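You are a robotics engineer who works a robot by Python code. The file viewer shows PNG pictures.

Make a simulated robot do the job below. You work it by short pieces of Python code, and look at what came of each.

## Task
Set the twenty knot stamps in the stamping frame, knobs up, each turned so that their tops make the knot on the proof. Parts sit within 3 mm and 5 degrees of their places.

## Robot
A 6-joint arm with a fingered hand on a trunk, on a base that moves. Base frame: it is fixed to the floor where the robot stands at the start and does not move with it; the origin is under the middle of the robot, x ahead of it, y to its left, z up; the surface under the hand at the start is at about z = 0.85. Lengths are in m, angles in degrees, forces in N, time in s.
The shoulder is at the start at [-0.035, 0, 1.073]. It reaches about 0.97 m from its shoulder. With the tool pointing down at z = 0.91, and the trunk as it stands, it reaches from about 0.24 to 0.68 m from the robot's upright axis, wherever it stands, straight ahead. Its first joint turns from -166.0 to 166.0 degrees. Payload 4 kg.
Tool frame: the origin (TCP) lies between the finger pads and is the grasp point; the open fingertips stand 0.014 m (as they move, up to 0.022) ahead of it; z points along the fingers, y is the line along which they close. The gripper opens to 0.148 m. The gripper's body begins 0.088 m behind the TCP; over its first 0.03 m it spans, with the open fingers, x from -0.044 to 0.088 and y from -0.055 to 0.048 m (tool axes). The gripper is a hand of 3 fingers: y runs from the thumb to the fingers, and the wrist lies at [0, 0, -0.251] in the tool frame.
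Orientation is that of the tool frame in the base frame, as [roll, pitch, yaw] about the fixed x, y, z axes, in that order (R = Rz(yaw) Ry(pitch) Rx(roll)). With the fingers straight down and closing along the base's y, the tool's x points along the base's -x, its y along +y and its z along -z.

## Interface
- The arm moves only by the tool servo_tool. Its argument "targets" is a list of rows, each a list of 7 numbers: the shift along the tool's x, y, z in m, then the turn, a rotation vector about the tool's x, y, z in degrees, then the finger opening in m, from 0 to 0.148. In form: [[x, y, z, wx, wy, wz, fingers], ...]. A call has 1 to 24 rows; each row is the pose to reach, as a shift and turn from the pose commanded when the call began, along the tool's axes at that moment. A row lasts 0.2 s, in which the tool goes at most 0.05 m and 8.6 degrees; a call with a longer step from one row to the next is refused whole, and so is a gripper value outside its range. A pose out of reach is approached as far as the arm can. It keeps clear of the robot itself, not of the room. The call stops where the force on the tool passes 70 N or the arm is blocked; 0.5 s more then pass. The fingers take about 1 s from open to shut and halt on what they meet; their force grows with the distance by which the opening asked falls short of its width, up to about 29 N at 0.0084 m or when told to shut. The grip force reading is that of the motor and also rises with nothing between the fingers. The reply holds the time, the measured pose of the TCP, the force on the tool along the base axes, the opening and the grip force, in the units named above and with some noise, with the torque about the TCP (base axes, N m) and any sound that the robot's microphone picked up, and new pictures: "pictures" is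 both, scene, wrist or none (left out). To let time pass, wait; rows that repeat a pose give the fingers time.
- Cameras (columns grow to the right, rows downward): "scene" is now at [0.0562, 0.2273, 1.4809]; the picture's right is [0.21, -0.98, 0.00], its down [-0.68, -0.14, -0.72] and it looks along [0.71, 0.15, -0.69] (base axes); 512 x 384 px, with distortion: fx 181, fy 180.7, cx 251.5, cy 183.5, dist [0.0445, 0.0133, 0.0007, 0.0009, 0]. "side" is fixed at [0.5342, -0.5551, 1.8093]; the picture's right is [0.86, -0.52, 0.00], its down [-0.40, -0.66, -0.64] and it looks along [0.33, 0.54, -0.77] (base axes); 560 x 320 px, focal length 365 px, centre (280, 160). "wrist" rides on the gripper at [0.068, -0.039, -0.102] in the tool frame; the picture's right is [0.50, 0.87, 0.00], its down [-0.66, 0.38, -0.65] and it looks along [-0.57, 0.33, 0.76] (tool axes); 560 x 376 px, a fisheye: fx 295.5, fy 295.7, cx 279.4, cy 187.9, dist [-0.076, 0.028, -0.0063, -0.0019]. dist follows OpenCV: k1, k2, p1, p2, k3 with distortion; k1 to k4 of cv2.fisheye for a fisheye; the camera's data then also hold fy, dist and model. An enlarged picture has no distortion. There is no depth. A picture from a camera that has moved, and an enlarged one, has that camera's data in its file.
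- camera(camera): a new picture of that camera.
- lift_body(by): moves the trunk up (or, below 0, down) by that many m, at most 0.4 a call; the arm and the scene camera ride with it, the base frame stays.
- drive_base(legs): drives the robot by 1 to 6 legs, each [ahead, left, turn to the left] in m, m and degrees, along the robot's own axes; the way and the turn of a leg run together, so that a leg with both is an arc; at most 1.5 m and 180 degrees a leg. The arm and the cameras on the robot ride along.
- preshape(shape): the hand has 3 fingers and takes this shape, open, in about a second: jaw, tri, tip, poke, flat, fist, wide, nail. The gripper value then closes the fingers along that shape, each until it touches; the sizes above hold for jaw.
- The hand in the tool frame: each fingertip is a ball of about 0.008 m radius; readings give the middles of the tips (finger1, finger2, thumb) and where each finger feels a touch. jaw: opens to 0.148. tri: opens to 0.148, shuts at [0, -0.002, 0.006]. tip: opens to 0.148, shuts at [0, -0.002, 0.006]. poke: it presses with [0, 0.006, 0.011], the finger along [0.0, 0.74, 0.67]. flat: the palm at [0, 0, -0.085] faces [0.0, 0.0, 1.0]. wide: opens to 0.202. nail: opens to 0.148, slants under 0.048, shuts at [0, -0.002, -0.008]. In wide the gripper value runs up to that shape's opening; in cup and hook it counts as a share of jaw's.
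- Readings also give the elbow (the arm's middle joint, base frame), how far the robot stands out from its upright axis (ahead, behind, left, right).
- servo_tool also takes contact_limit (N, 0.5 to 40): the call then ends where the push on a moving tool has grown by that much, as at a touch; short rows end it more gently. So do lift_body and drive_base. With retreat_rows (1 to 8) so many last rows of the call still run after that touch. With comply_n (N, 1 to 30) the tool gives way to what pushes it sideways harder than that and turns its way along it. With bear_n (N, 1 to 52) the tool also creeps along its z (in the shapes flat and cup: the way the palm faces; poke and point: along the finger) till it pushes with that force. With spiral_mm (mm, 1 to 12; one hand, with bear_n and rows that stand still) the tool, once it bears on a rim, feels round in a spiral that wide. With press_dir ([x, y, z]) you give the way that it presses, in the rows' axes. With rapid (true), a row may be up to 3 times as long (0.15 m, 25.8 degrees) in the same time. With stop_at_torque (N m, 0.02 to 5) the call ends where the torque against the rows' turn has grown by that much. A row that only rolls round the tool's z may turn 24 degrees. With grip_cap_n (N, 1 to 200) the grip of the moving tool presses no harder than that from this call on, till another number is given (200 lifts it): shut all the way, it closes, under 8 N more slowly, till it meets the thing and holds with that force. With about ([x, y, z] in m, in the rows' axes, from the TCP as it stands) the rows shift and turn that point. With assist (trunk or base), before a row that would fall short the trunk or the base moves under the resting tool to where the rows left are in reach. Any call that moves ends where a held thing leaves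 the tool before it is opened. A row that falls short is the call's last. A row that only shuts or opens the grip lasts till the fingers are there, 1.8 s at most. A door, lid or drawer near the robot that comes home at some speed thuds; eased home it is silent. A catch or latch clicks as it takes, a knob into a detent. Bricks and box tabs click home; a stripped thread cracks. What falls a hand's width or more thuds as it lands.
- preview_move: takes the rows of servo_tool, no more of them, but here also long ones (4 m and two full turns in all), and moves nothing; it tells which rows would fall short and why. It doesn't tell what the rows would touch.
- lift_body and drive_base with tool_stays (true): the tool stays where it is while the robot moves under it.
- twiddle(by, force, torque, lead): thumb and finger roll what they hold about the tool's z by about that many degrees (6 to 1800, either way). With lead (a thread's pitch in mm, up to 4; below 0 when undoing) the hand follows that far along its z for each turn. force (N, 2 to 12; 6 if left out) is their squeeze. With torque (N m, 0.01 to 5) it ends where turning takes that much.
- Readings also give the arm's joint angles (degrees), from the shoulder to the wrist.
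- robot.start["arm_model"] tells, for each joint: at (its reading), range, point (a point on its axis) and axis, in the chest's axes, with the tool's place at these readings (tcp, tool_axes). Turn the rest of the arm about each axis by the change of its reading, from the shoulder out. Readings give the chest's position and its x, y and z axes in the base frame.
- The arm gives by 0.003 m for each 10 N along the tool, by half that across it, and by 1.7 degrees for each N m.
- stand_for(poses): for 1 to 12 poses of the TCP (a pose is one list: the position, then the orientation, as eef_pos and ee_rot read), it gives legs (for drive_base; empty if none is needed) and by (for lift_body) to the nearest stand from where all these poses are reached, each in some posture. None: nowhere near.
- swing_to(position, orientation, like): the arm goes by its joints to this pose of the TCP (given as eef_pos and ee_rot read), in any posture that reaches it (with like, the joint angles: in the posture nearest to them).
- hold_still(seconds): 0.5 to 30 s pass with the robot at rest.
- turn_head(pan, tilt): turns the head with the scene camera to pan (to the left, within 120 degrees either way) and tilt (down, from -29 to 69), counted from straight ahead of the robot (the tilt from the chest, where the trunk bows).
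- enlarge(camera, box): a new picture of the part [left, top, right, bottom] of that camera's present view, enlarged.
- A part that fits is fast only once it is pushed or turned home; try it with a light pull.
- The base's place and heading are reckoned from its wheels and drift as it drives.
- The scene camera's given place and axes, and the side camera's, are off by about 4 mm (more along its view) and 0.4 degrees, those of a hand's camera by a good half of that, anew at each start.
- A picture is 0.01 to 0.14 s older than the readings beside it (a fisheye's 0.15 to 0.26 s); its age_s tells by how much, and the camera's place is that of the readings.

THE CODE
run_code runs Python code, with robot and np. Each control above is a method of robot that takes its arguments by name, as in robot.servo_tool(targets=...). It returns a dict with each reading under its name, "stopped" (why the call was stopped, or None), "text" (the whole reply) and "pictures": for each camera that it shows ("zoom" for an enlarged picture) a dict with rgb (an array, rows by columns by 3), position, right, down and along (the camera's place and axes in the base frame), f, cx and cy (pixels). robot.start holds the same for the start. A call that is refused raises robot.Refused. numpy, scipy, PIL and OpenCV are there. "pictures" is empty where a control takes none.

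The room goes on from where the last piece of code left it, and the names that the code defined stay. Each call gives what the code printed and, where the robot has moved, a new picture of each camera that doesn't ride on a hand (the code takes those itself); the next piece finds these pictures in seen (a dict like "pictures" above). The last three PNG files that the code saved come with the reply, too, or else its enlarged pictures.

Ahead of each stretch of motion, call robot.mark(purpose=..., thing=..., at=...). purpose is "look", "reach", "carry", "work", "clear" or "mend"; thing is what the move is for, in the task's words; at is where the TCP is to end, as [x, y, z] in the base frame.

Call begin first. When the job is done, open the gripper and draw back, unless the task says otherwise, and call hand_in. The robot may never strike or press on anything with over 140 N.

Request:
begin()

```text
The code runs in /workdir/runs/start0.
t: 0.0
eef_pos: [0.4208, 0.0518, 1.1347]
ee_rot: [-180.0, 0.1, -180.0]
contact_force: [-0.2, 0.4, -0.1]
ft_torque: [-0.04, -0.01, 0.01]
grip_width: 0.1483
gripper_force: 0.1
shape: jaw
fingertips: [[0.0702, 0.0399, 0.0056], [-0.0712, 0.0413, 0.0055], [-0.0001, -0.0818, 0.006]]
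joint angles: [-7.5, 2.3, 0.0, 91.9, -1.3, 76.1, -82.3]
elbow: [0.0817, 0.008, 1.4328]
trunk travel left (down, up): [-0.225, 0.092]
robot x, y, heading: [0.0014, 0.0017, -0.2]
stands out: [0.504, 0.302, 0.341, 0.26]
chest position: [-0.0639, 0.0005, 1.0776]
chest axes: [[0.9857, 0.0, -0.1686], [0.0, 1.0, 0.0], [0.1686, 0.0, 0.9857]]
head pan, tilt: [12.0, 43.9]
at 0 s; pictures: scene, side
```

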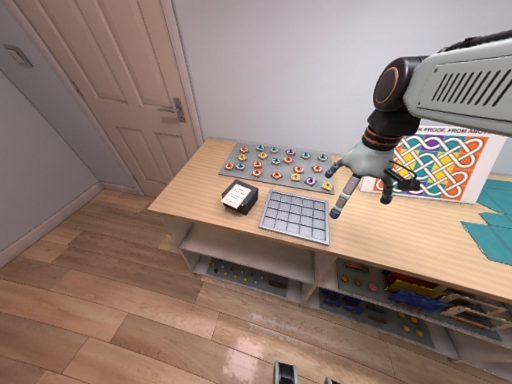

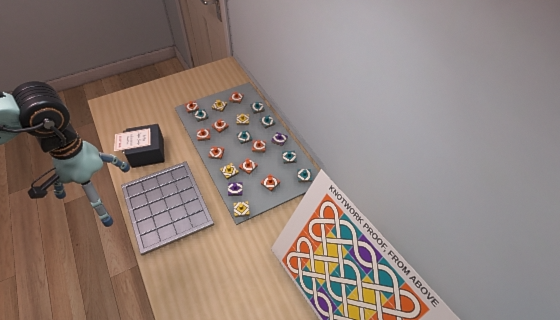

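```python
from PIL import Image
import cv2, json
print({k:v for k,v in robot.start.items() if k not in ('pictures','text')})
def save(p,name,s=1):
    im=Image.fromarray(p['rgb'] if isinstance(p,dict) else p)
    if s!=1: im=im.resize((int(im.width*s),int(im.height*s)),Image.LANCZOS)
    im.save(name)
z1=robot.enlarge(camera='scene',box=[365,115,505,215])['pictures']['zoom']
z2=robot.enlarge(camera='side',box=[105,115,175,175])['pictures']['zoom']
z3=robot.enlarge(camera='side',box=[170,75,330,225])['pictures']['zoom']
for z in (z1,z2,z3): print(z['rgb'].shape,{k:v for k,v in z.items() if k!='rgb'})
save(z1,'a.png');save(z2,'b.png');save(z3,'c.png')
```

```text
{'stopped': None, 't': 0.0, 'eef_pos': [0.4208, 0.0518, 1.1347], 'ee_rot': [-180.0, 0.1, -180.0], 'contact_force': [-0.2, 0.4, -0.1], 'ft_torque': [-0.04, -0.01, 0.01], 'grip_width': 0.1483, 'gripper_force': 0.1, 'shape': 'jaw', 'fingertips': [[0.0702, 0.0399, 0.0056], [-0.0712, 0.0413, 0.0055], [-0.0001, -0.0818, 0.006]], 'joint angles': [-7.5, 2.3, 0.0, 91.9, -1.3, 76.1, -82.3], 'elbow': [0.0817, 0.008, 1.4328], 'trunk travel left (down, up)': [-0.225, 0.092], 'robot x, y, heading': [0.0014, 0.0017, -0.2], 'stands out': [0.504, 0.302, 0.341, 0.26], 'chest position': [-0.0639, 0.0005, 1.0776], 'chest axes': [[0.9857, 0.0, -0.1686], [0.0, 1.0, 0.0], [0.1686, 0.0, 0.9857]], 'head pan, tilt': [12.0, 43.9], 'arm_model': {'at': [-7.49, 2.29, 0.0, 91.94, -1.3, 76.13, -82.3], 'range': [[-164.0, 164.0], [-84.0, 118.0], [0.0, 0.0], [2.0, 147.0], [-164.0, 164.0], [-115.0, 115.0], [-172.0, 172.0]], 'point': [[0.03, 0.0, -0.1675], [0.03, 0.0, 0.0], [0.0345, 0.0006, 0.1122], [0.0825, 0.0069, 0.3726], [0.1946, 0.0217, 0.4023], [0.427, 0.0522, 0.385], [0.4388, 0.0522, 0.316]], 'axis': [[0.0, 0.0, -1.0], [-0.1304, 0.9915, 0.0],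 [0.0, 0.0, 0.0], [-0.1304, 0.9915, 0.0], [0.9888, 0.1301, -0.0737], [-0.1321, 0.991, -0.0226], [0.1689, 0.0, -0.9856]], 'slides': [False, False, False, False, False, False, False], 'tcp': [0.4693, 0.0522, 0.1379], 'tool_axes': [[-0.9856, 0.0001, -0.1689], [0.0001, 1.0, 0.0], [0.1689, 0.0, -0.9856]]}}
(384, 512, 3) {'position': array([0.0562, 0.2273, 1.4809]), 'right': array([ 0.2082, -0.9781,  0.    ]), 'down': array([-0.6777, -0.1442, -0.7211]), 'along': array([ 0.7053,  0.1501, -0.6928]), 'f': 711.3, 'cx': -410.3, 'cy': 262.6, 'age_s': 0.048}
(320, 560, 3) {'position': array([ 0.5342, -0.5551,  1.8093]), 'right': array([ 0.8556, -0.5176,  0.    ]), 'down': array([-0.3993, -0.66  , -0.6363]), 'along': array([ 0.3294,  0.5444, -0.7714]), 'f': 1945.4, 'cx': 1026.7, 'cy': 240.0, 'age_s': 0.048}
(320, 560, 3) {'position': array([ 0.5342, -0.5551,  1.8093]), 'right': array([ 0.8556, -0.5176,  0.    ]), 'down': array([-0.3993, -0.66  , -0.6363]), 'along': array([ 0.3294,  0.5444, -0.7714]), 'f': 778.1, 'cx': 344.0, 'cy': 181.3, 'age_s': 0.048}
at 0 s; pictures: a.png, b.png, c.png
```

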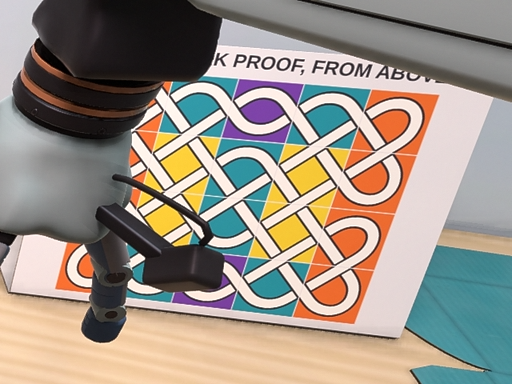

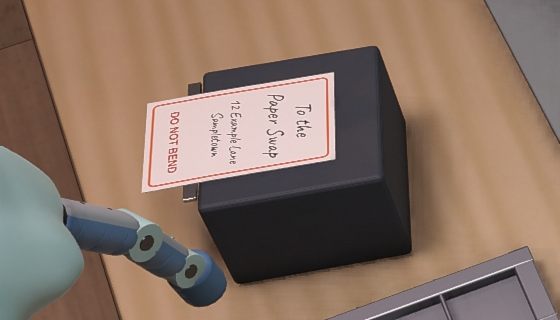

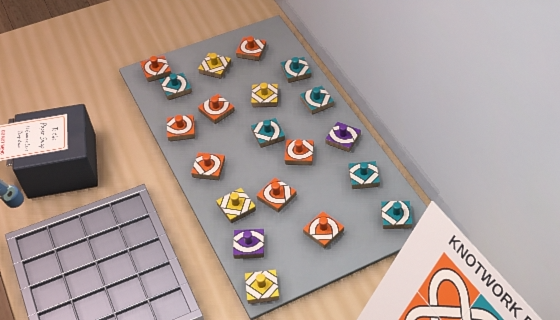

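```python
z1=robot.enlarge(camera='side',box=[265,165,465,320])['pictures']['zoom']
z2=robot.enlarge(camera='side',box=[115,155,225,260])['pictures']['zoom']
z3=robot.enlarge(camera='scene',box=[215,130,345,250])['pictures']['zoom']
save(z1,'a.png',2);save(z2,'b.png',2);save(z3,'c.png',2)
print(robot.start['pictures'].keys())
for k,p in robot.start['pictures'].items(): print({k:v for k,v in p.items() if k!='rgb'})
```

```text
dict_keys(['scene', 'wrist', 'side'])
{'position': array([0.0562, 0.2273, 1.4809]), 'right': array([ 0.2082, -0.9781,  0.    ]), 'down': array([-0.6777, -0.1442, -0.7211]), 'along': array([ 0.7053,  0.1501, -0.6928]), 'f': 181.0, 'cx': 251.5, 'cy': 183.5, 'fy': 180.7, 'dist': array([0.0445, 0.0133, 0.0007, 0.0009, 0.    ]), 'model': 'radial', 'age_s': 0.048}
{'position': array([0.3538, 0.0124, 1.2363]), 'right': array([-4.994e-01,  8.664e-01,  1.000e-04]), 'down': array([0.6551, 0.3776, 0.6545]), 'along': array([ 0.5669,  0.327 , -0.756 ]), 'f': 295.5, 'cx': 279.4, 'cy': 187.9, 'fy': 295.7, 'dist': array([-0.076 ,  0.028 , -0.0063, -0.0019]), 'model': 'fisheye', 'age_s': 0.238}
{'position': array([ 0.5342, -0.5551,  1.8093]), 'right': array([ 0.8556, -0.5176,  0.    ]), 'down': array([-0.3993, -0.66  , -0.6363]), 'along': array([ 0.3294,  0.5444, -0.7714]), 'f': 364.8, 'cx': 280.0, 'cy': 160.0, 'age_s': 0.048}
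at 0 s; pictures: a.png, b.png, c.png
```

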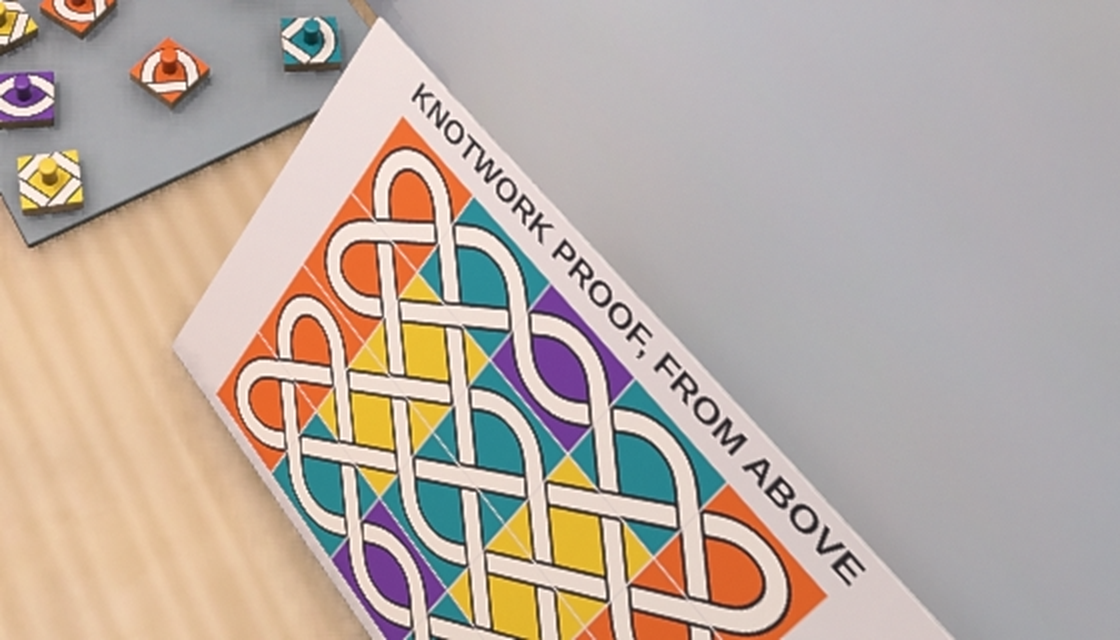

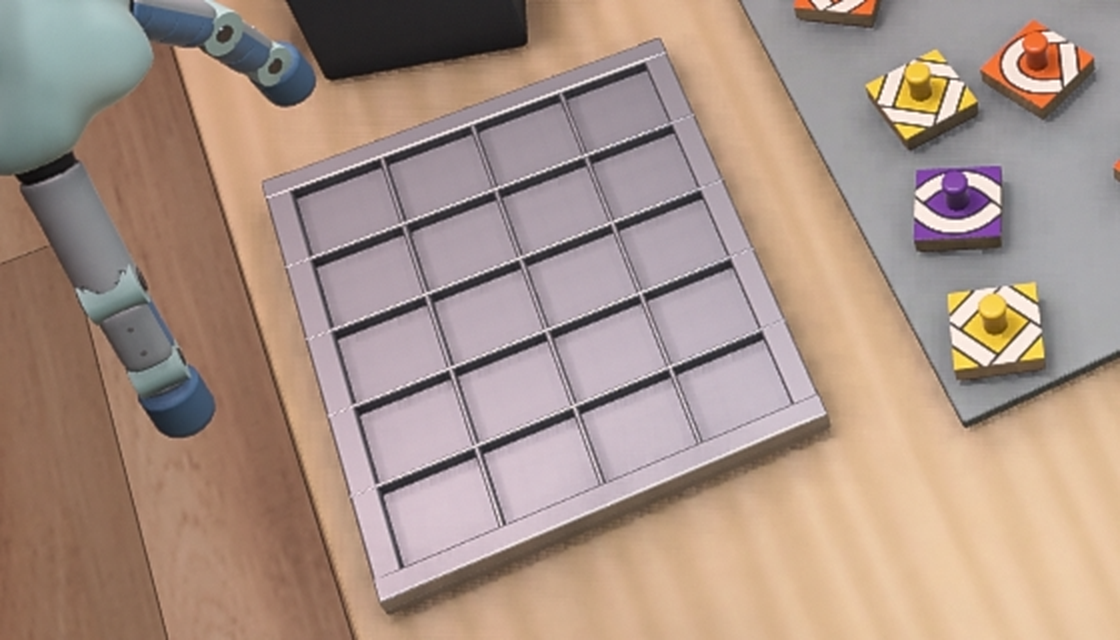

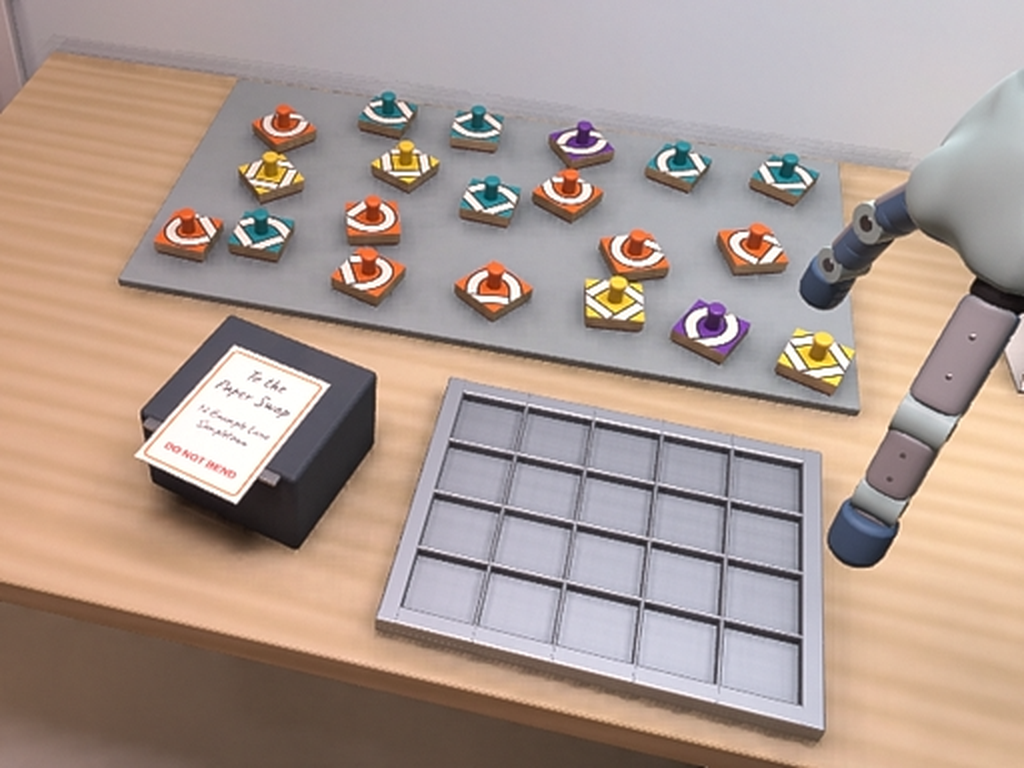

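```python
def proj(p,P):
    P=np.atleast_2d(np.array(P,float)); d=P-p['position']
    x=d@p['right']; y=d@p['down']; z=d@p['along']
    a=x/z;b=y/z
    m=p.get('model')
    if m=='fisheye':
        r=np.hypot(x,y); th=np.arctan2(r,z); k=p['dist']
        td=th*(1+k[0]*th**2+k[1]*th**4+k[2]*th**6+k[3]*th**8)
        a=x/np.maximum(r,1e-12)*td;b=y/np.maximum(r,1e-12)*td
    elif m=='radial':
        k1,k2,p1,p2,k3=p['dist']; r2=a*a+b*b; s=1+k1*r2+k2*r2**2+k3*r2**3
        a,b=a*s+2*p1*a*b+p2*(r2+2*a*a), b*s+p1*(r2+2*b*b)+2*p2*a*b
    return np.stack([p['f']*a+p['cx'],p.get('fy',p['f'])*b+p['cy']],-1)
def ray(p,uv):
    uv=np.atleast_2d(np.array(uv,float))
    a=(uv[:,0]-p['cx'])/p['f']; b=(uv[:,1]-p['cy'])/p.get('fy',p['f'])
    m=p.get('model'); z=np.ones_like(a)
    if m=='fisheye':
        td=np.hypot(a,b); th=td.copy(); k=p['dist']
        for _ in range(20): th=td/(1+k[0]*th**2+k[1]*th**4+k[2]*th**6+k[3]*th**8)
        s=np.sin(th)/np.maximum(td,1e-12); a=a*s;b=b*s;z=np.cos(th)
    elif m=='radial':
        u=cv2.undistortPoints(np.stack([a,b],-1)[:,None],np.eye(3),np.array(p['dist']))[:,0]; a,b=u[:,0],u[:,1]
    d=a[:,None]*p['right']+b[:,None]*p['down']+z[:,None]*p['along']
    return d/np.linalg.norm(d,axis=1)[:,None]
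def hit(p,uv,z):
    d=ray(p,uv); t=(z-p['position'][2])/d[:,2]
    return p['position']+t[:,None]*d
def tri(obs):
    A=np.zeros((3,3));b=np.zeros(3)
    for p,uv in obs:
        d=ray(p,uv)[0]; M=np.eye(3)-np.outer(d,d); A+=M;b+=M@p['position']
    X=np.linalg.solve(A,b)
    return X,[np.linalg.norm(np.cross(X-p['position'],ray(p,uv)[0])) for p,uv in obs]
# frame corners
for a,b in [((662,39),(449,377)),((263,181),(376,619)),((382,598),(825,730)),((828,412),(822,452))]:
    print(tri([(z2,np.array(a)/2),(z3,np.array(b)/2)]))
print('mat corner',tri([(z2,np.array((965,423))/2),(z3,np.array((859,411))/2)]))
print('knob',tri([(z2,np.array((993,304))/2),(z3,np.array((823,338))/2)]))
print('stamp corner',tri([(z2,np.array((1039,282))/2),(z3,np.array((856,348))/2)]))
save(robot.start['pictures']['wrist'],'a.png',2)
zz=robot.enlarge(camera='side',box=[200,170,293,223])['pictures']['zoom'];save(zz,'b.png',2)
zz=robot.enlarge(camera='scene',box=[262,140,342,200])['pictures']['zoom'];save(zz,'c.png',2)
```

```text
(array([0.66742439, 0.26891316, 0.86309622]), [np.float64(0.00028216328313006837), np.float64(0.00028216328313011743)])
(array([0.45207024, 0.28486449, 0.86381194]), [np.float64(0.00151406624607383), np.float64(0.001514066246073657)])
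(array([0.43262675, 0.02274571, 0.86577538]), [np.float64(0.002024424079225895), np.float64(0.0020244240792259326)])
(array([0.64680912, 0.00583569, 0.86628232]), [np.float64(0.0012338934688762718), np.float64(0.0012338934688760229)])
mat corner (array([ 0.70257895, -0.02783443,  0.85630565]), [np.float64(0.0008651993026874658), np.float64(0.0008651993026875541)])
knob (array([0.73757649, 0.00422506, 0.89112478]), [np.float64(0.0009991825169186497), np.float64(0.000999182516918627)])
stamp corner (array([ 0.74940049, -0.01170794,  0.89319003]), [np.float64(0.01737820720347052), np.float64(0.01737820720347043)])
at 0 s; pictures: a.png, b.png, c.png
```

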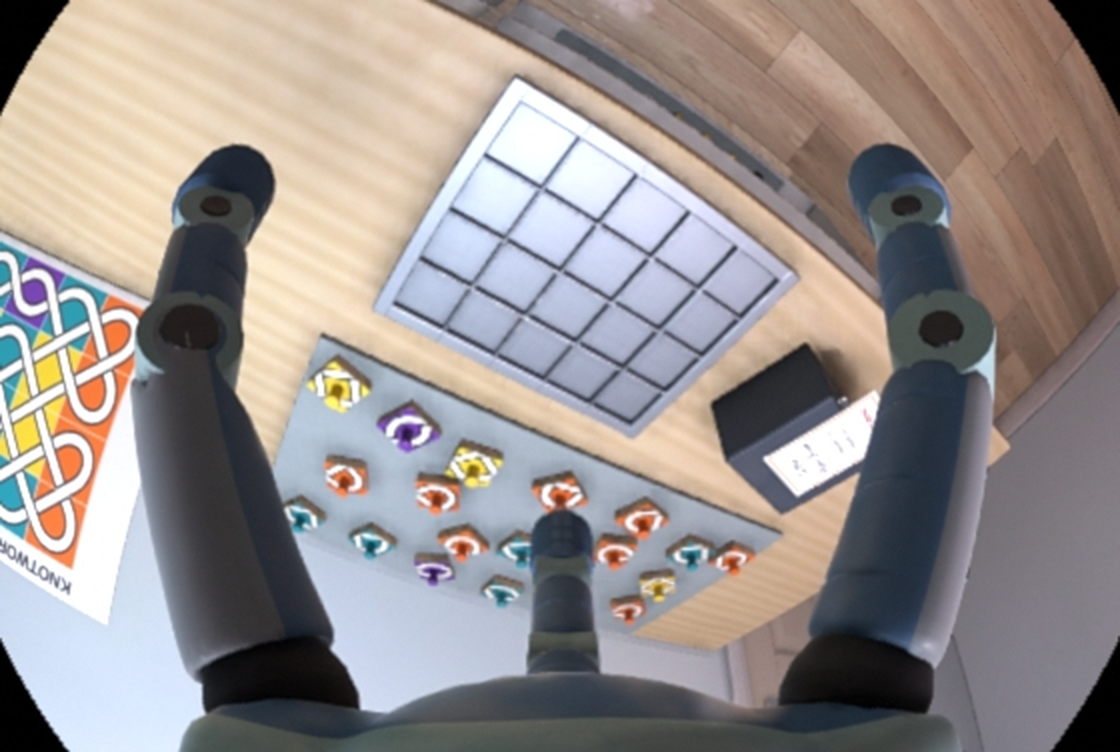

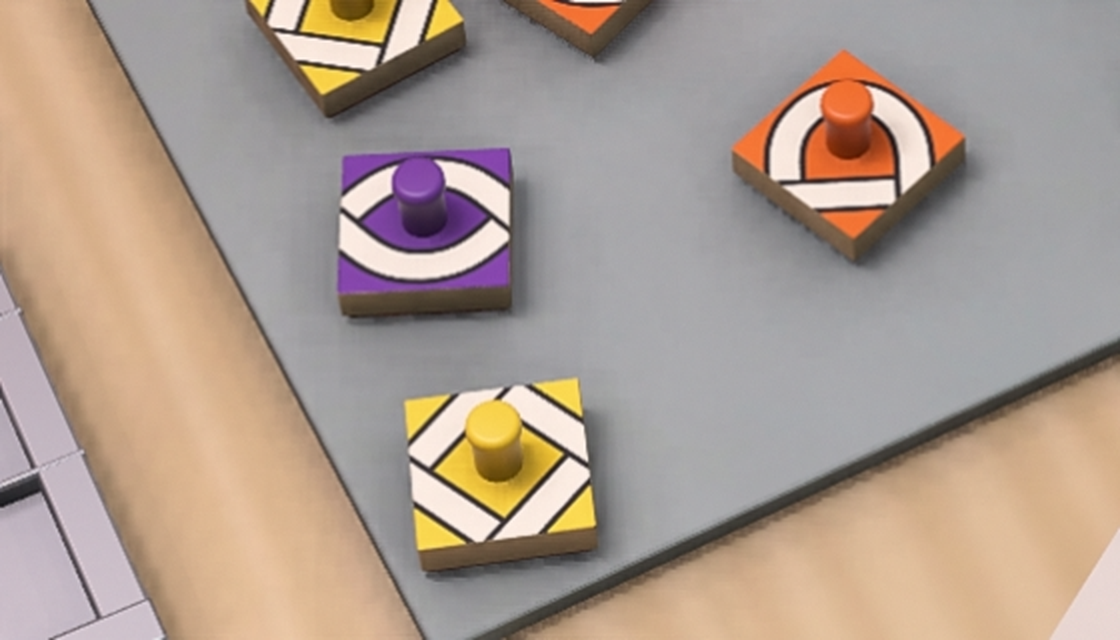

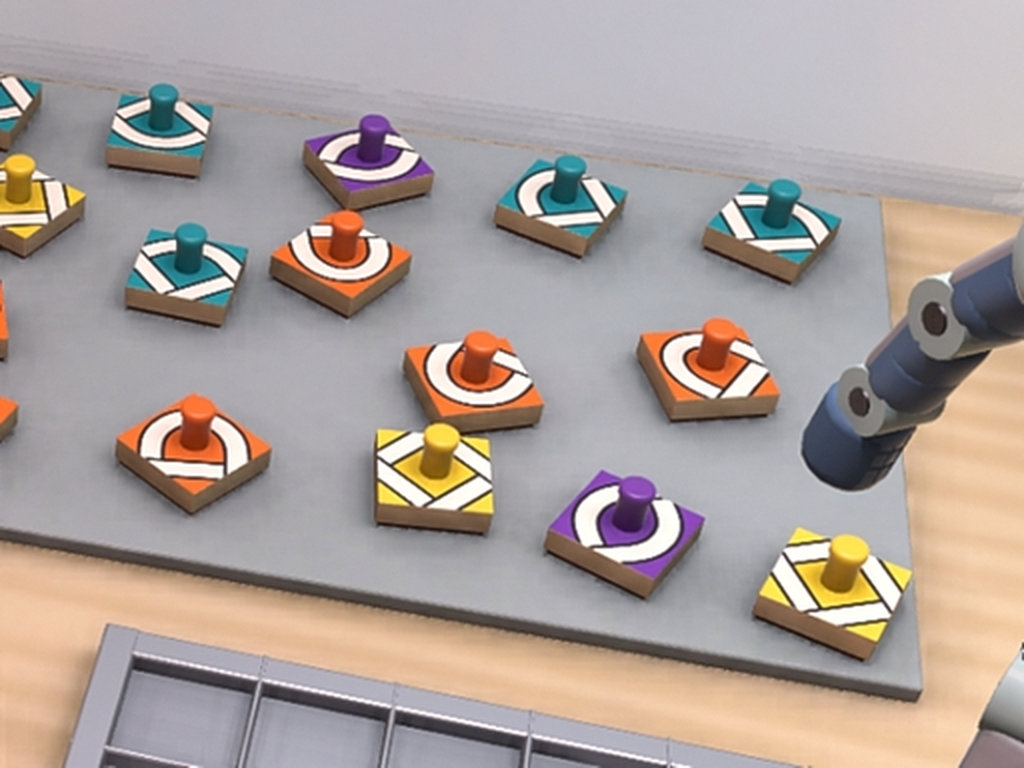

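```python
def tiles(cam,x0,y0,x1,y1,w,h):
    out=[]
    nx=int(np.ceil((x1-x0)/(w*0.9)));ny=int(np.ceil((y1-y0)/(h*0.9)))
    for y in np.linspace(y0,y1-h,ny):
        for x in np.linspace(x0,x1-w,nx):
            out.append(robot.enlarge(camera=cam,box=[int(x),int(y),int(x)+w,int(y)+h])['pictures']['zoom'])
    return out
Tsc=tiles('scene',215,135,345,250,84,63)
Tsd=tiles('side',115,80,330,258,93,53)
print(len(Tsc),len(Tsd))
def ortho(ps,z,xr,yr,res=0.0005):
    # image: up=+x, left=+y
    if isinstance(ps,dict): ps=[ps]
    xs=np.arange(xr[1],xr[0],-res); ys=np.arange(yr[1],yr[0],-res)
    Y,X=np.meshgrid(ys,xs); P=np.stack([X.ravel(),Y.ravel(),np.full(X.size,z)],-1)
    out=np.zeros(X.shape+(3,),np.uint8); best=np.zeros(X.shape)
    for p in ps:
        uv=proj(p,P).reshape(X.shape+(2,)).astype(np.float32); h,w=p['rgb'].shape[:2]
        m=np.minimum(np.minimum(uv[...,0],w-1-uv[...,0]),np.minimum(uv[...,1],h-1-uv[...,1]))
        im=cv2.remap(p['rgb'],uv[...,0],uv[...,1],cv2.INTER_LINEAR)
        s=m>best; out[s]=im[s]; best[s]=m[s]
    return out
save(ortho(Tsc,0.868,(0.40,1.02),(-0.06,0.58)),'a.png')
save(ortho(Tsd,0.868,(0.40,1.02),(-0.06,0.58)),'b.png')
```

```text
6 12
at 0 s; pictures: a.png, b.png
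```

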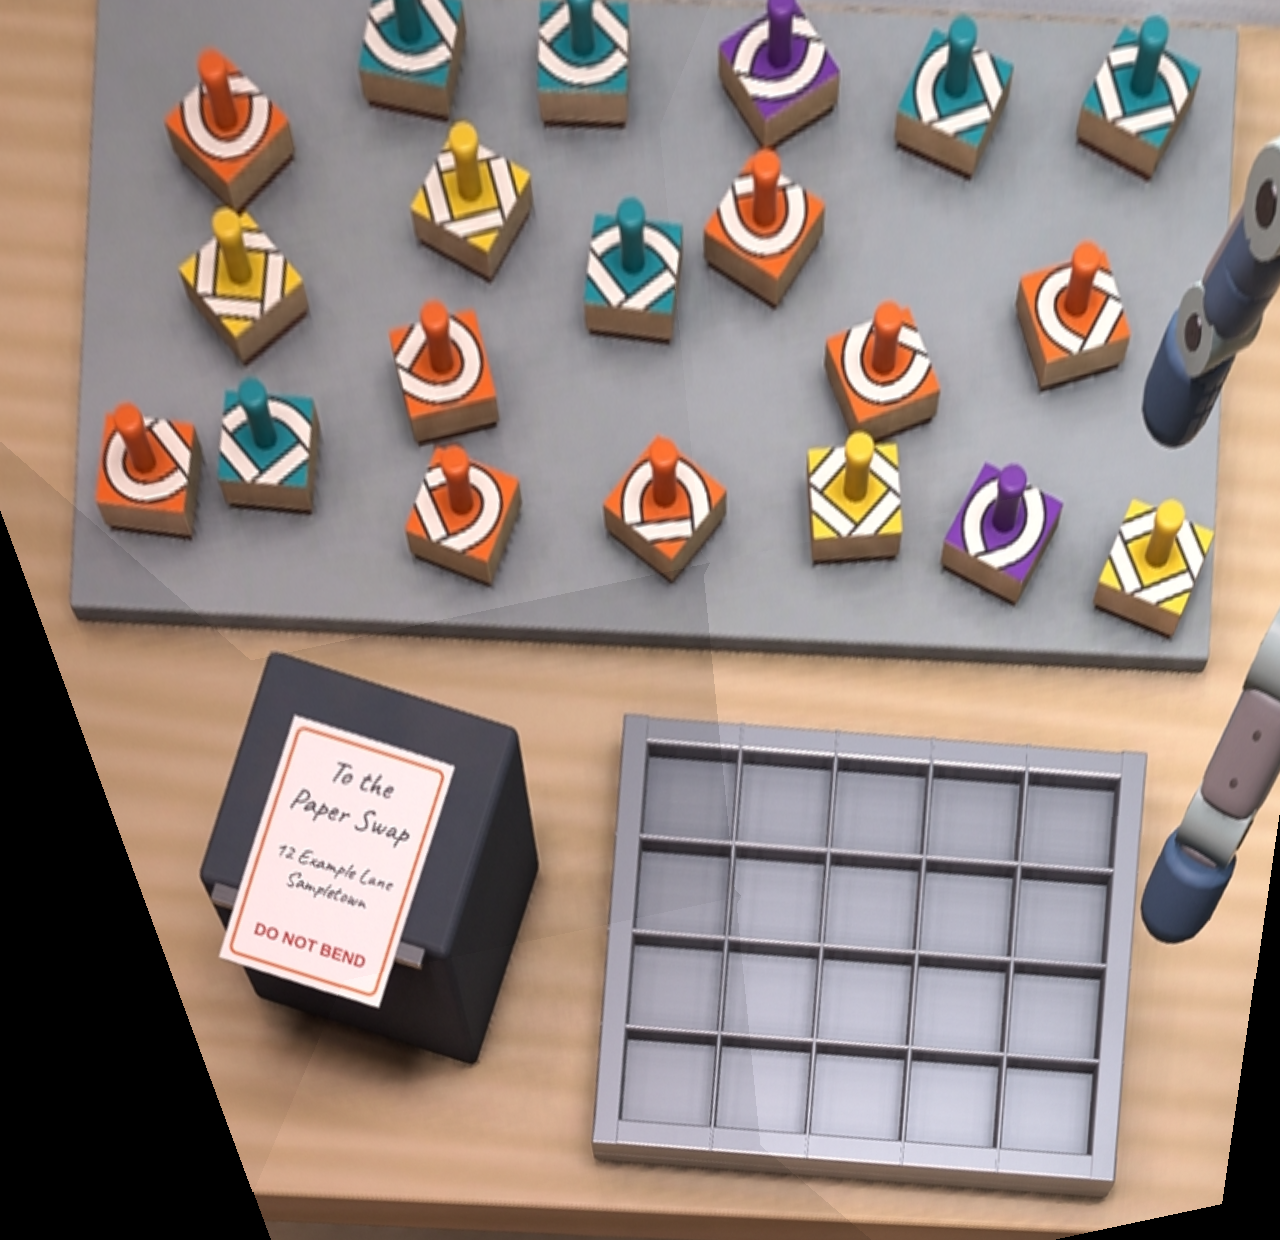

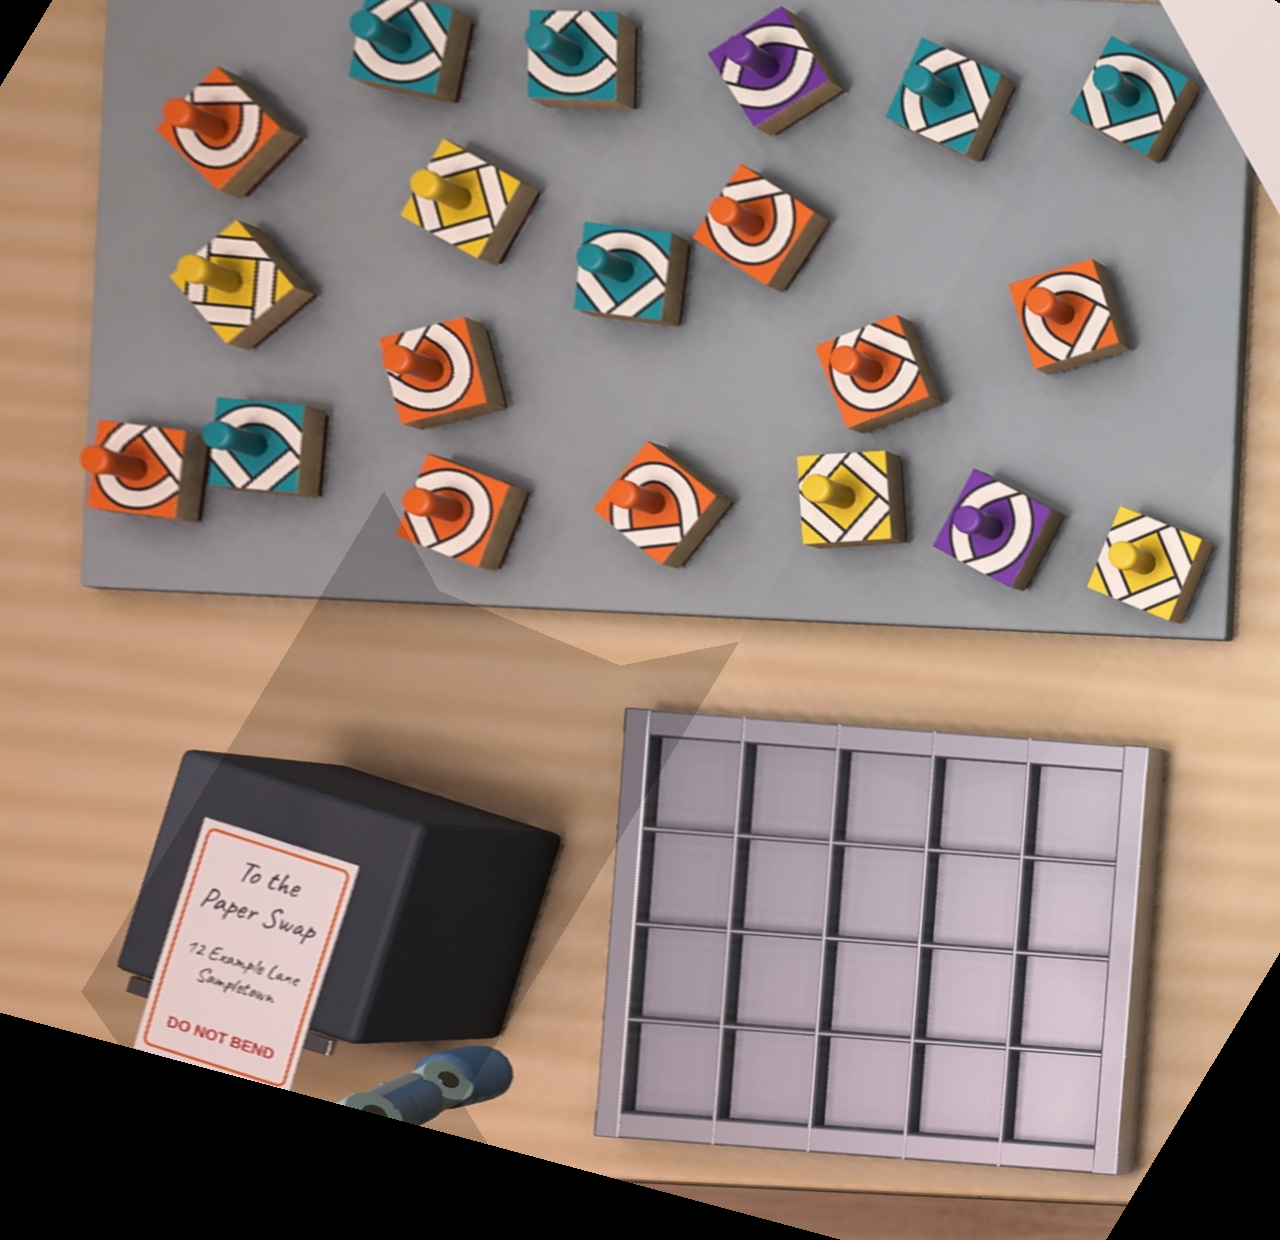

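```python
zs=robot.enlarge(camera='scene',box=[190,100,400,258])['pictures']['zoom'];save(zs,'a.png',2)
zd=robot.enlarge(camera='side',box=[80,40,400,320])['pictures']['zoom'];save(zd,'b.png',2)
save(np.hstack([ortho(Tsc+[zs],0.85,(0.35,1.15),(-0.3,0.7),0.00125),ortho(Tsd+[zd],0.85,(0.35,1.15),(-0.3,0.7),0.00125)]),'c.png')
for poses in ([[1.0,0.37,0.89,180,0,180],[0.97,0.01,0.89,180,0,180],[0.47,0.05,0.89,180,0,180],[0.48,0.25,0.89,180,0,180],[0.95,0.47,0.89,180,0,180]],
   [[1.0,0.37,0.89,180,0,180]],[[0.9,0.37,0.89,180,0,180]],[[0.8,0.1,0.89,180,0,180]]):
    r=robot.stand_for(poses=poses);print(r['text'])
```

```text
legs: None
by: None
legs: None
by: None
legs: None
by: None
legs: [[0.15, 0.075, 0.0], [0.0, 0.0, -15.0]]
by: 0.0
at 0 s; pictures: scene, side, a.png, b.png, c.png
```

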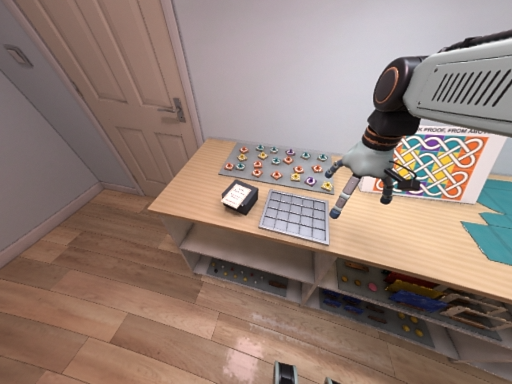

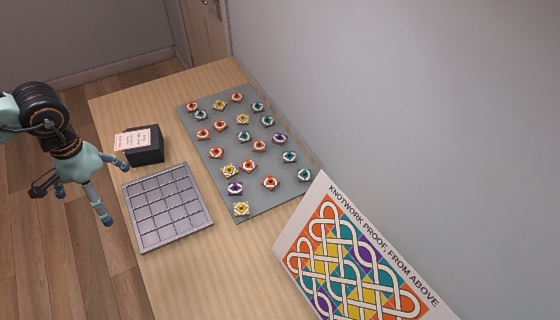

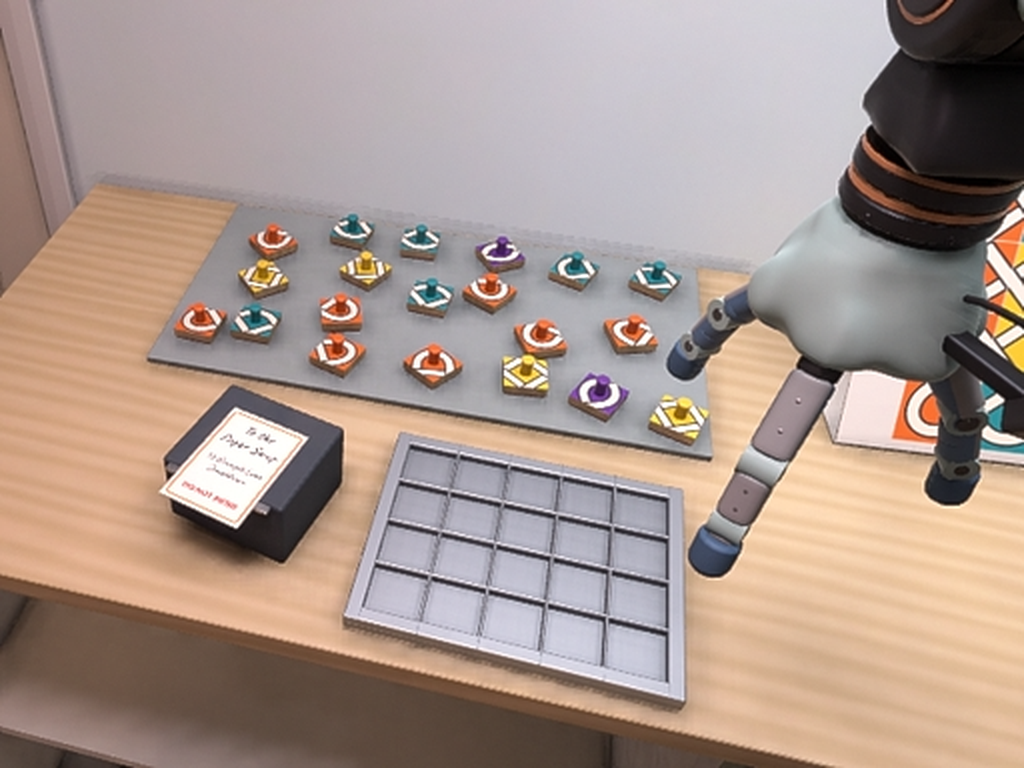

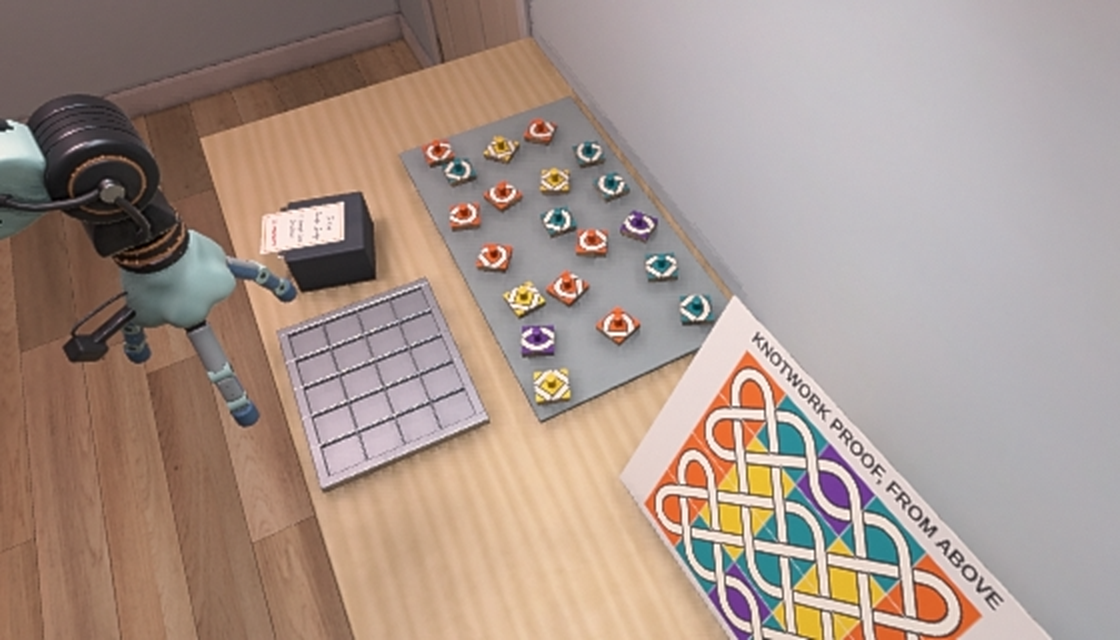

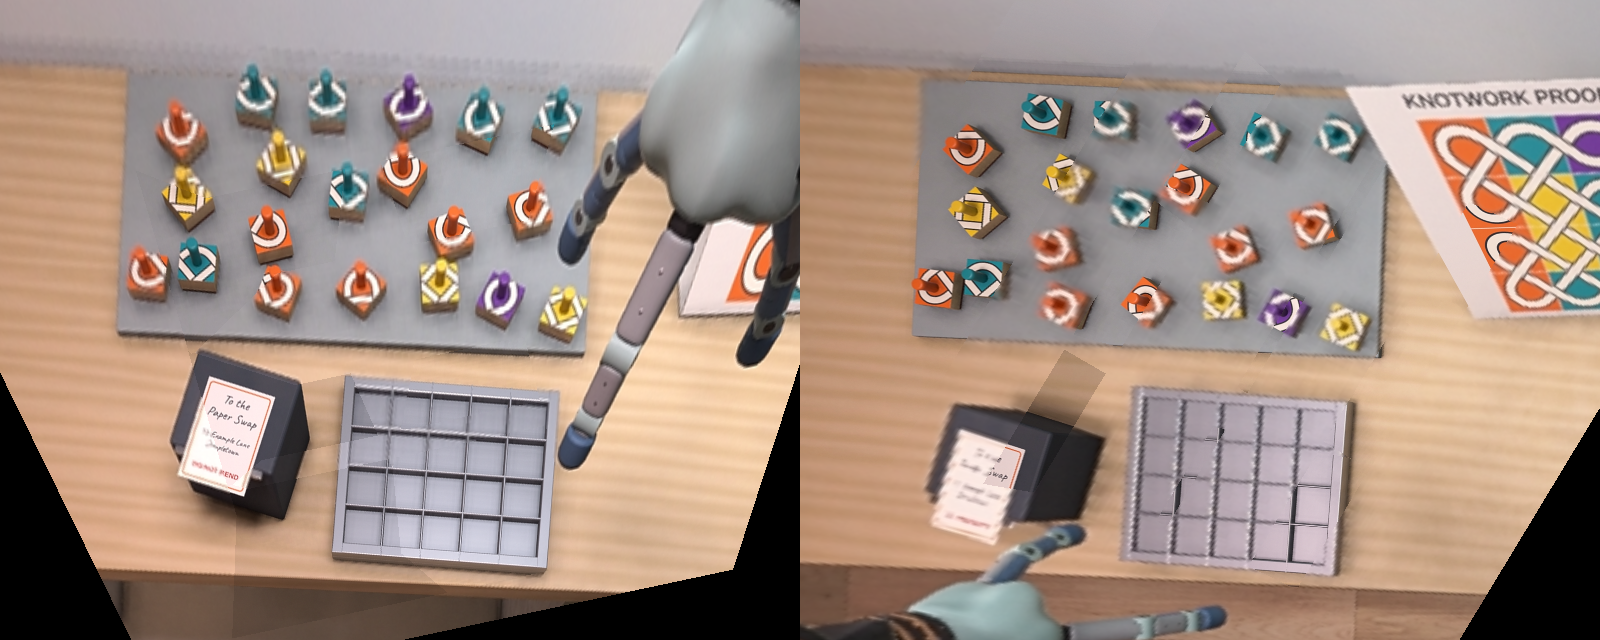

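```python
from scipy.spatial.transform import Rotation as Rot
def eul(R): return list(Rot.from_matrix(R).as_euler('xyz',degrees=True))
def Rz(a): return Rot.from_euler('z',a,degrees=True).as_matrix()
def Ry(a): return Rot.from_euler('y',a,degrees=True).as_matrix()
def Rx(a): return Rot.from_euler('x',a,degrees=True).as_matrix()
R0=np.diag([-1.,1,-1])
for x in (0.8,0.84,0.88,0.92,0.96,1.0):
  for t in (0,15,25,35,45):
    r=robot.stand_for(poses=[[x,0.2,0.885]+eul(Ry(-t)@R0)]);print(x,t,r['legs'],r['by'])
for p in ([0.75,0.05,0.885],[0.8,0.05,0.885],[0.9,0.05,0.885],[1.0,0.05,0.885]):
    d=R0.T@(np.array(p)-robot.start['eef_pos'])
    print(robot.preview_move(targets=[list(d)+[0,0,0,0.05]])['text'])
zb=robot.enlarge(camera='scene',box=[170,230,410,384])['pictures']['zoom'];save(zb,'a.png',2)
```

```text
0.8 0 [[0.15, 0.15, 0.0], [0.0, 0.0, -15.0]] 0.0
0.8 15 [[0.15, 0.15, 0.0]] 0.0
0.8 25 [[0.15, 0.15, 0.0]] 0.0
0.8 35 [[0.15, 0.0, 0.0]] 0.0
0.8 45 [[0.15, 0.0, 0.0]] 0.0
0.84 0 None None
0.84 15 [[0.15, 0.15, 0.0]] 0.0
0.84 25 [[0.15, 0.15, 0.0]] 0.0
0.84 35 [[0.15, 0.15, 0.0]] 0.0
0.84 45 [[0.15, 0.075, 0.0]] 0.0
0.88 0 None None
0.88 15 [[0.15, 0.15, 0.0], [0.0, 0.0, -60.0]] 0.0
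0.88 25 [[0.15, 0.15, 0.0]] 0.0
0.88 35 [[0.15, 0.15, 0.0]] 0.0
0.88 45 [[0.15, 0.15, 0.0]] 0.0
0.92 0 None None
0.92 15 None None
0.92 25 [[0.15, 0.15, 0.0], [0.0, 0.0, -60.0]] 0.0
0.92 35 [[0.15, 0.15, 0.0]] 0.0
0.92 45 [[0.15, 0.15, 0.0]] 0.0
0.96 0 None None
0.96 15 None None
0.96 25 None None
0.96 35 [[0.15, 0.15, 0.0], [0.0, 0.0, -60.0]] 0.0
0.96 45 [[0.15, 0.15, 0.0]] 0.0
1.0 0 None None
1.0 15 None None
1.0 25 None None
1.0 35 None None
1.0 45 [[0.15, 0.15, 0.0], [0.0, 0.0, -90.0]] 0.0
would fall short: row 1 (row 1: the arm is stretched; short by 0.091 m and 0.0 degrees; no clear posture reaches the last pose from here; it does with the base 0.2 m ahead and 0.0 to the left; it does with the tool turned by [0.0, -30.0, 0.0] degrees about the base axes; with assist the robot looks for a place from which the rows are in reach)
fingertips at the last pose, as now bent (base frame): [[0.68, 0.091, 0.879], [0.822, 0.091, 0.879], [0.751, -0.032, 0.879]]
would fall short: row 1 (row 1: the arm is stretched; short by 0.152 m and 0.0 degrees; no clear posture reaches the last pose from here; it does with the base 0.2 m ahead and 0.0 to the left; with assist the robot looks for a place from which the rows are in reach)
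fingertips at the last pose, as now bent (base frame): [[0.73, 0.091, 0.879], [0.872, 0.091, 0.879], [0.801, -0.032, 0.879]]
would fall short: row 1 (row 1: the arm is stretched; short by 0.268 m and 0.0 degrees; no clear posture reaches the last pose from here; it does with the base 0.3 m ahead and 0.0 to the left; with assist the robot looks for a place from which the rows are in reach)
fingertips at the last pose, as now bent (base frame): [[0.83, 0.091, 0.879], [0.972, 0.091, 0.879], [0.901, -0.032, 0.879]]
would fall short: row 1 (row 1: the arm is stretched; short by 0.375 m and 0.0 degrees; no clear posture reaches the last pose from here; it does with the base 0.45 m ahead and 0.0 to the left; with assist the robot looks for a place from which the rows are in reach)
fingertips at the last pose, as now bent (base frame): [[0.93, 0.091, 0.879], [1.072, 0.091, 0.879], [1.001, -0.032, 0.879]]
at 0 s; pictures: scene, side, a.png
```

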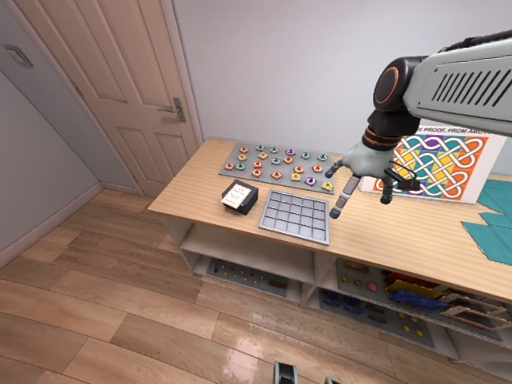

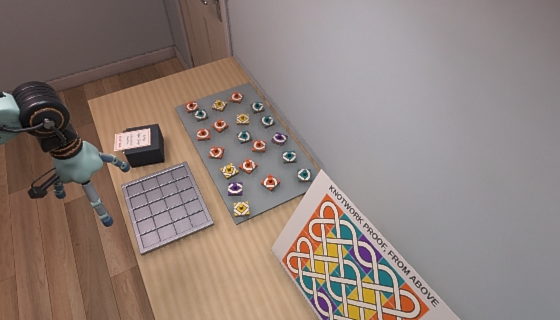

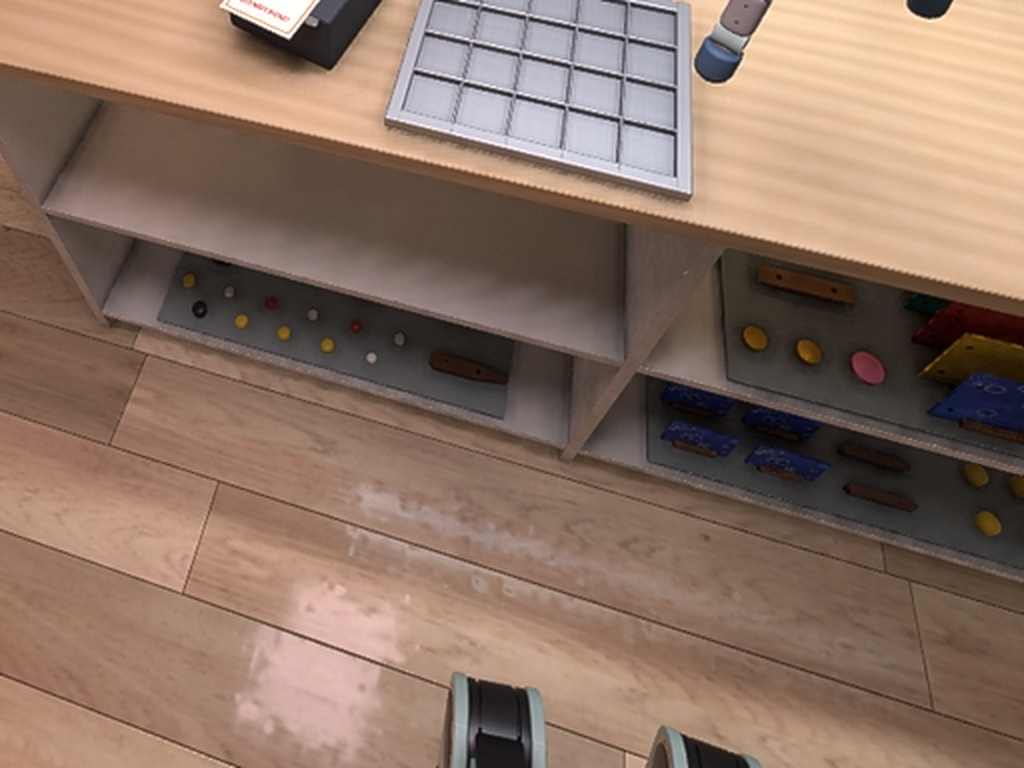

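```python
print(hit(zb,np.array([[568,460],[107,324]])/2,0.0))
print(hit(zb,np.array([[0,62],[1024,300]])/2,0.85))
robot.mark(purpose='look',thing='room between the base and the bench',at=robot.start['eef_pos'])
r=robot.turn_head(pan=0,tilt=69);print(r['text'])
ph=r['pictures']['scene'];print({k:v for k,v in ph.items() if k!='rgb'})
zb2=robot.enlarge(camera='scene',box=[160,150,440,360])['pictures']['zoom'];save(zb2,'a.png',2)
```

```text
[[ 0.44715596 -0.03411396  0.        ]
 [ 0.48618477  0.76707227  0.        ]]
[[ 0.44373321  0.66273677  0.85      ]
 [ 0.40257856 -0.22498443  0.85      ]]
t: 1.3
eef_pos: [0.4208, 0.0518, 1.1347]
ee_rot: [-180.0, 0.1, -180.0]
contact_force: [-0.1, 0.5, 0.7]
ft_torque: [0.04, 0.0, -0.02]
grip_width: 0.1483
gripper_force: 0.1
shape: jaw
fingertips: [[0.0702, 0.0399, 0.0056], [-0.0712, 0.0413, 0.0055], [-0.0001, -0.0818, 0.006]]
joint angles: [-7.5, 2.3, 0.0, 91.9, -1.3, 76.1, -82.3]
elbow: [0.0817, 0.008, 1.4328]
trunk travel left (down, up): [-0.225, 0.092]
robot x, y, heading: [0.0014, 0.0017, -0.2]
stands out: [0.504, 0.302, 0.335, 0.26]
chest position: [-0.0639, 0.0005, 1.0776]
chest axes: [[0.9857, 0.0, -0.1686], [0.0, 1.0, 0.0], [0.1686, 0.0, 0.9857]]
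head pan, tilt: [-0.1, 68.7]
{'position': array([0.0313, 0.21  , 1.4502]), 'right': array([-0.0012, -1.    ,  0.    ]), 'down': array([-0.9317,  0.0011, -0.3632]), 'along': array([ 3.632e-01, -4.000e-04, -9.317e-01]), 'f': 181.0, 'cx': 251.5, 'cy': 183.5, 'fy': 180.7, 'dist': array([0.0445, 0.0133, 0.0007, 0.0009, 0.    ]), 'model': 'radial', 'age_s': 0.037}
at 1 s; pictures: scene, side, a.png
```

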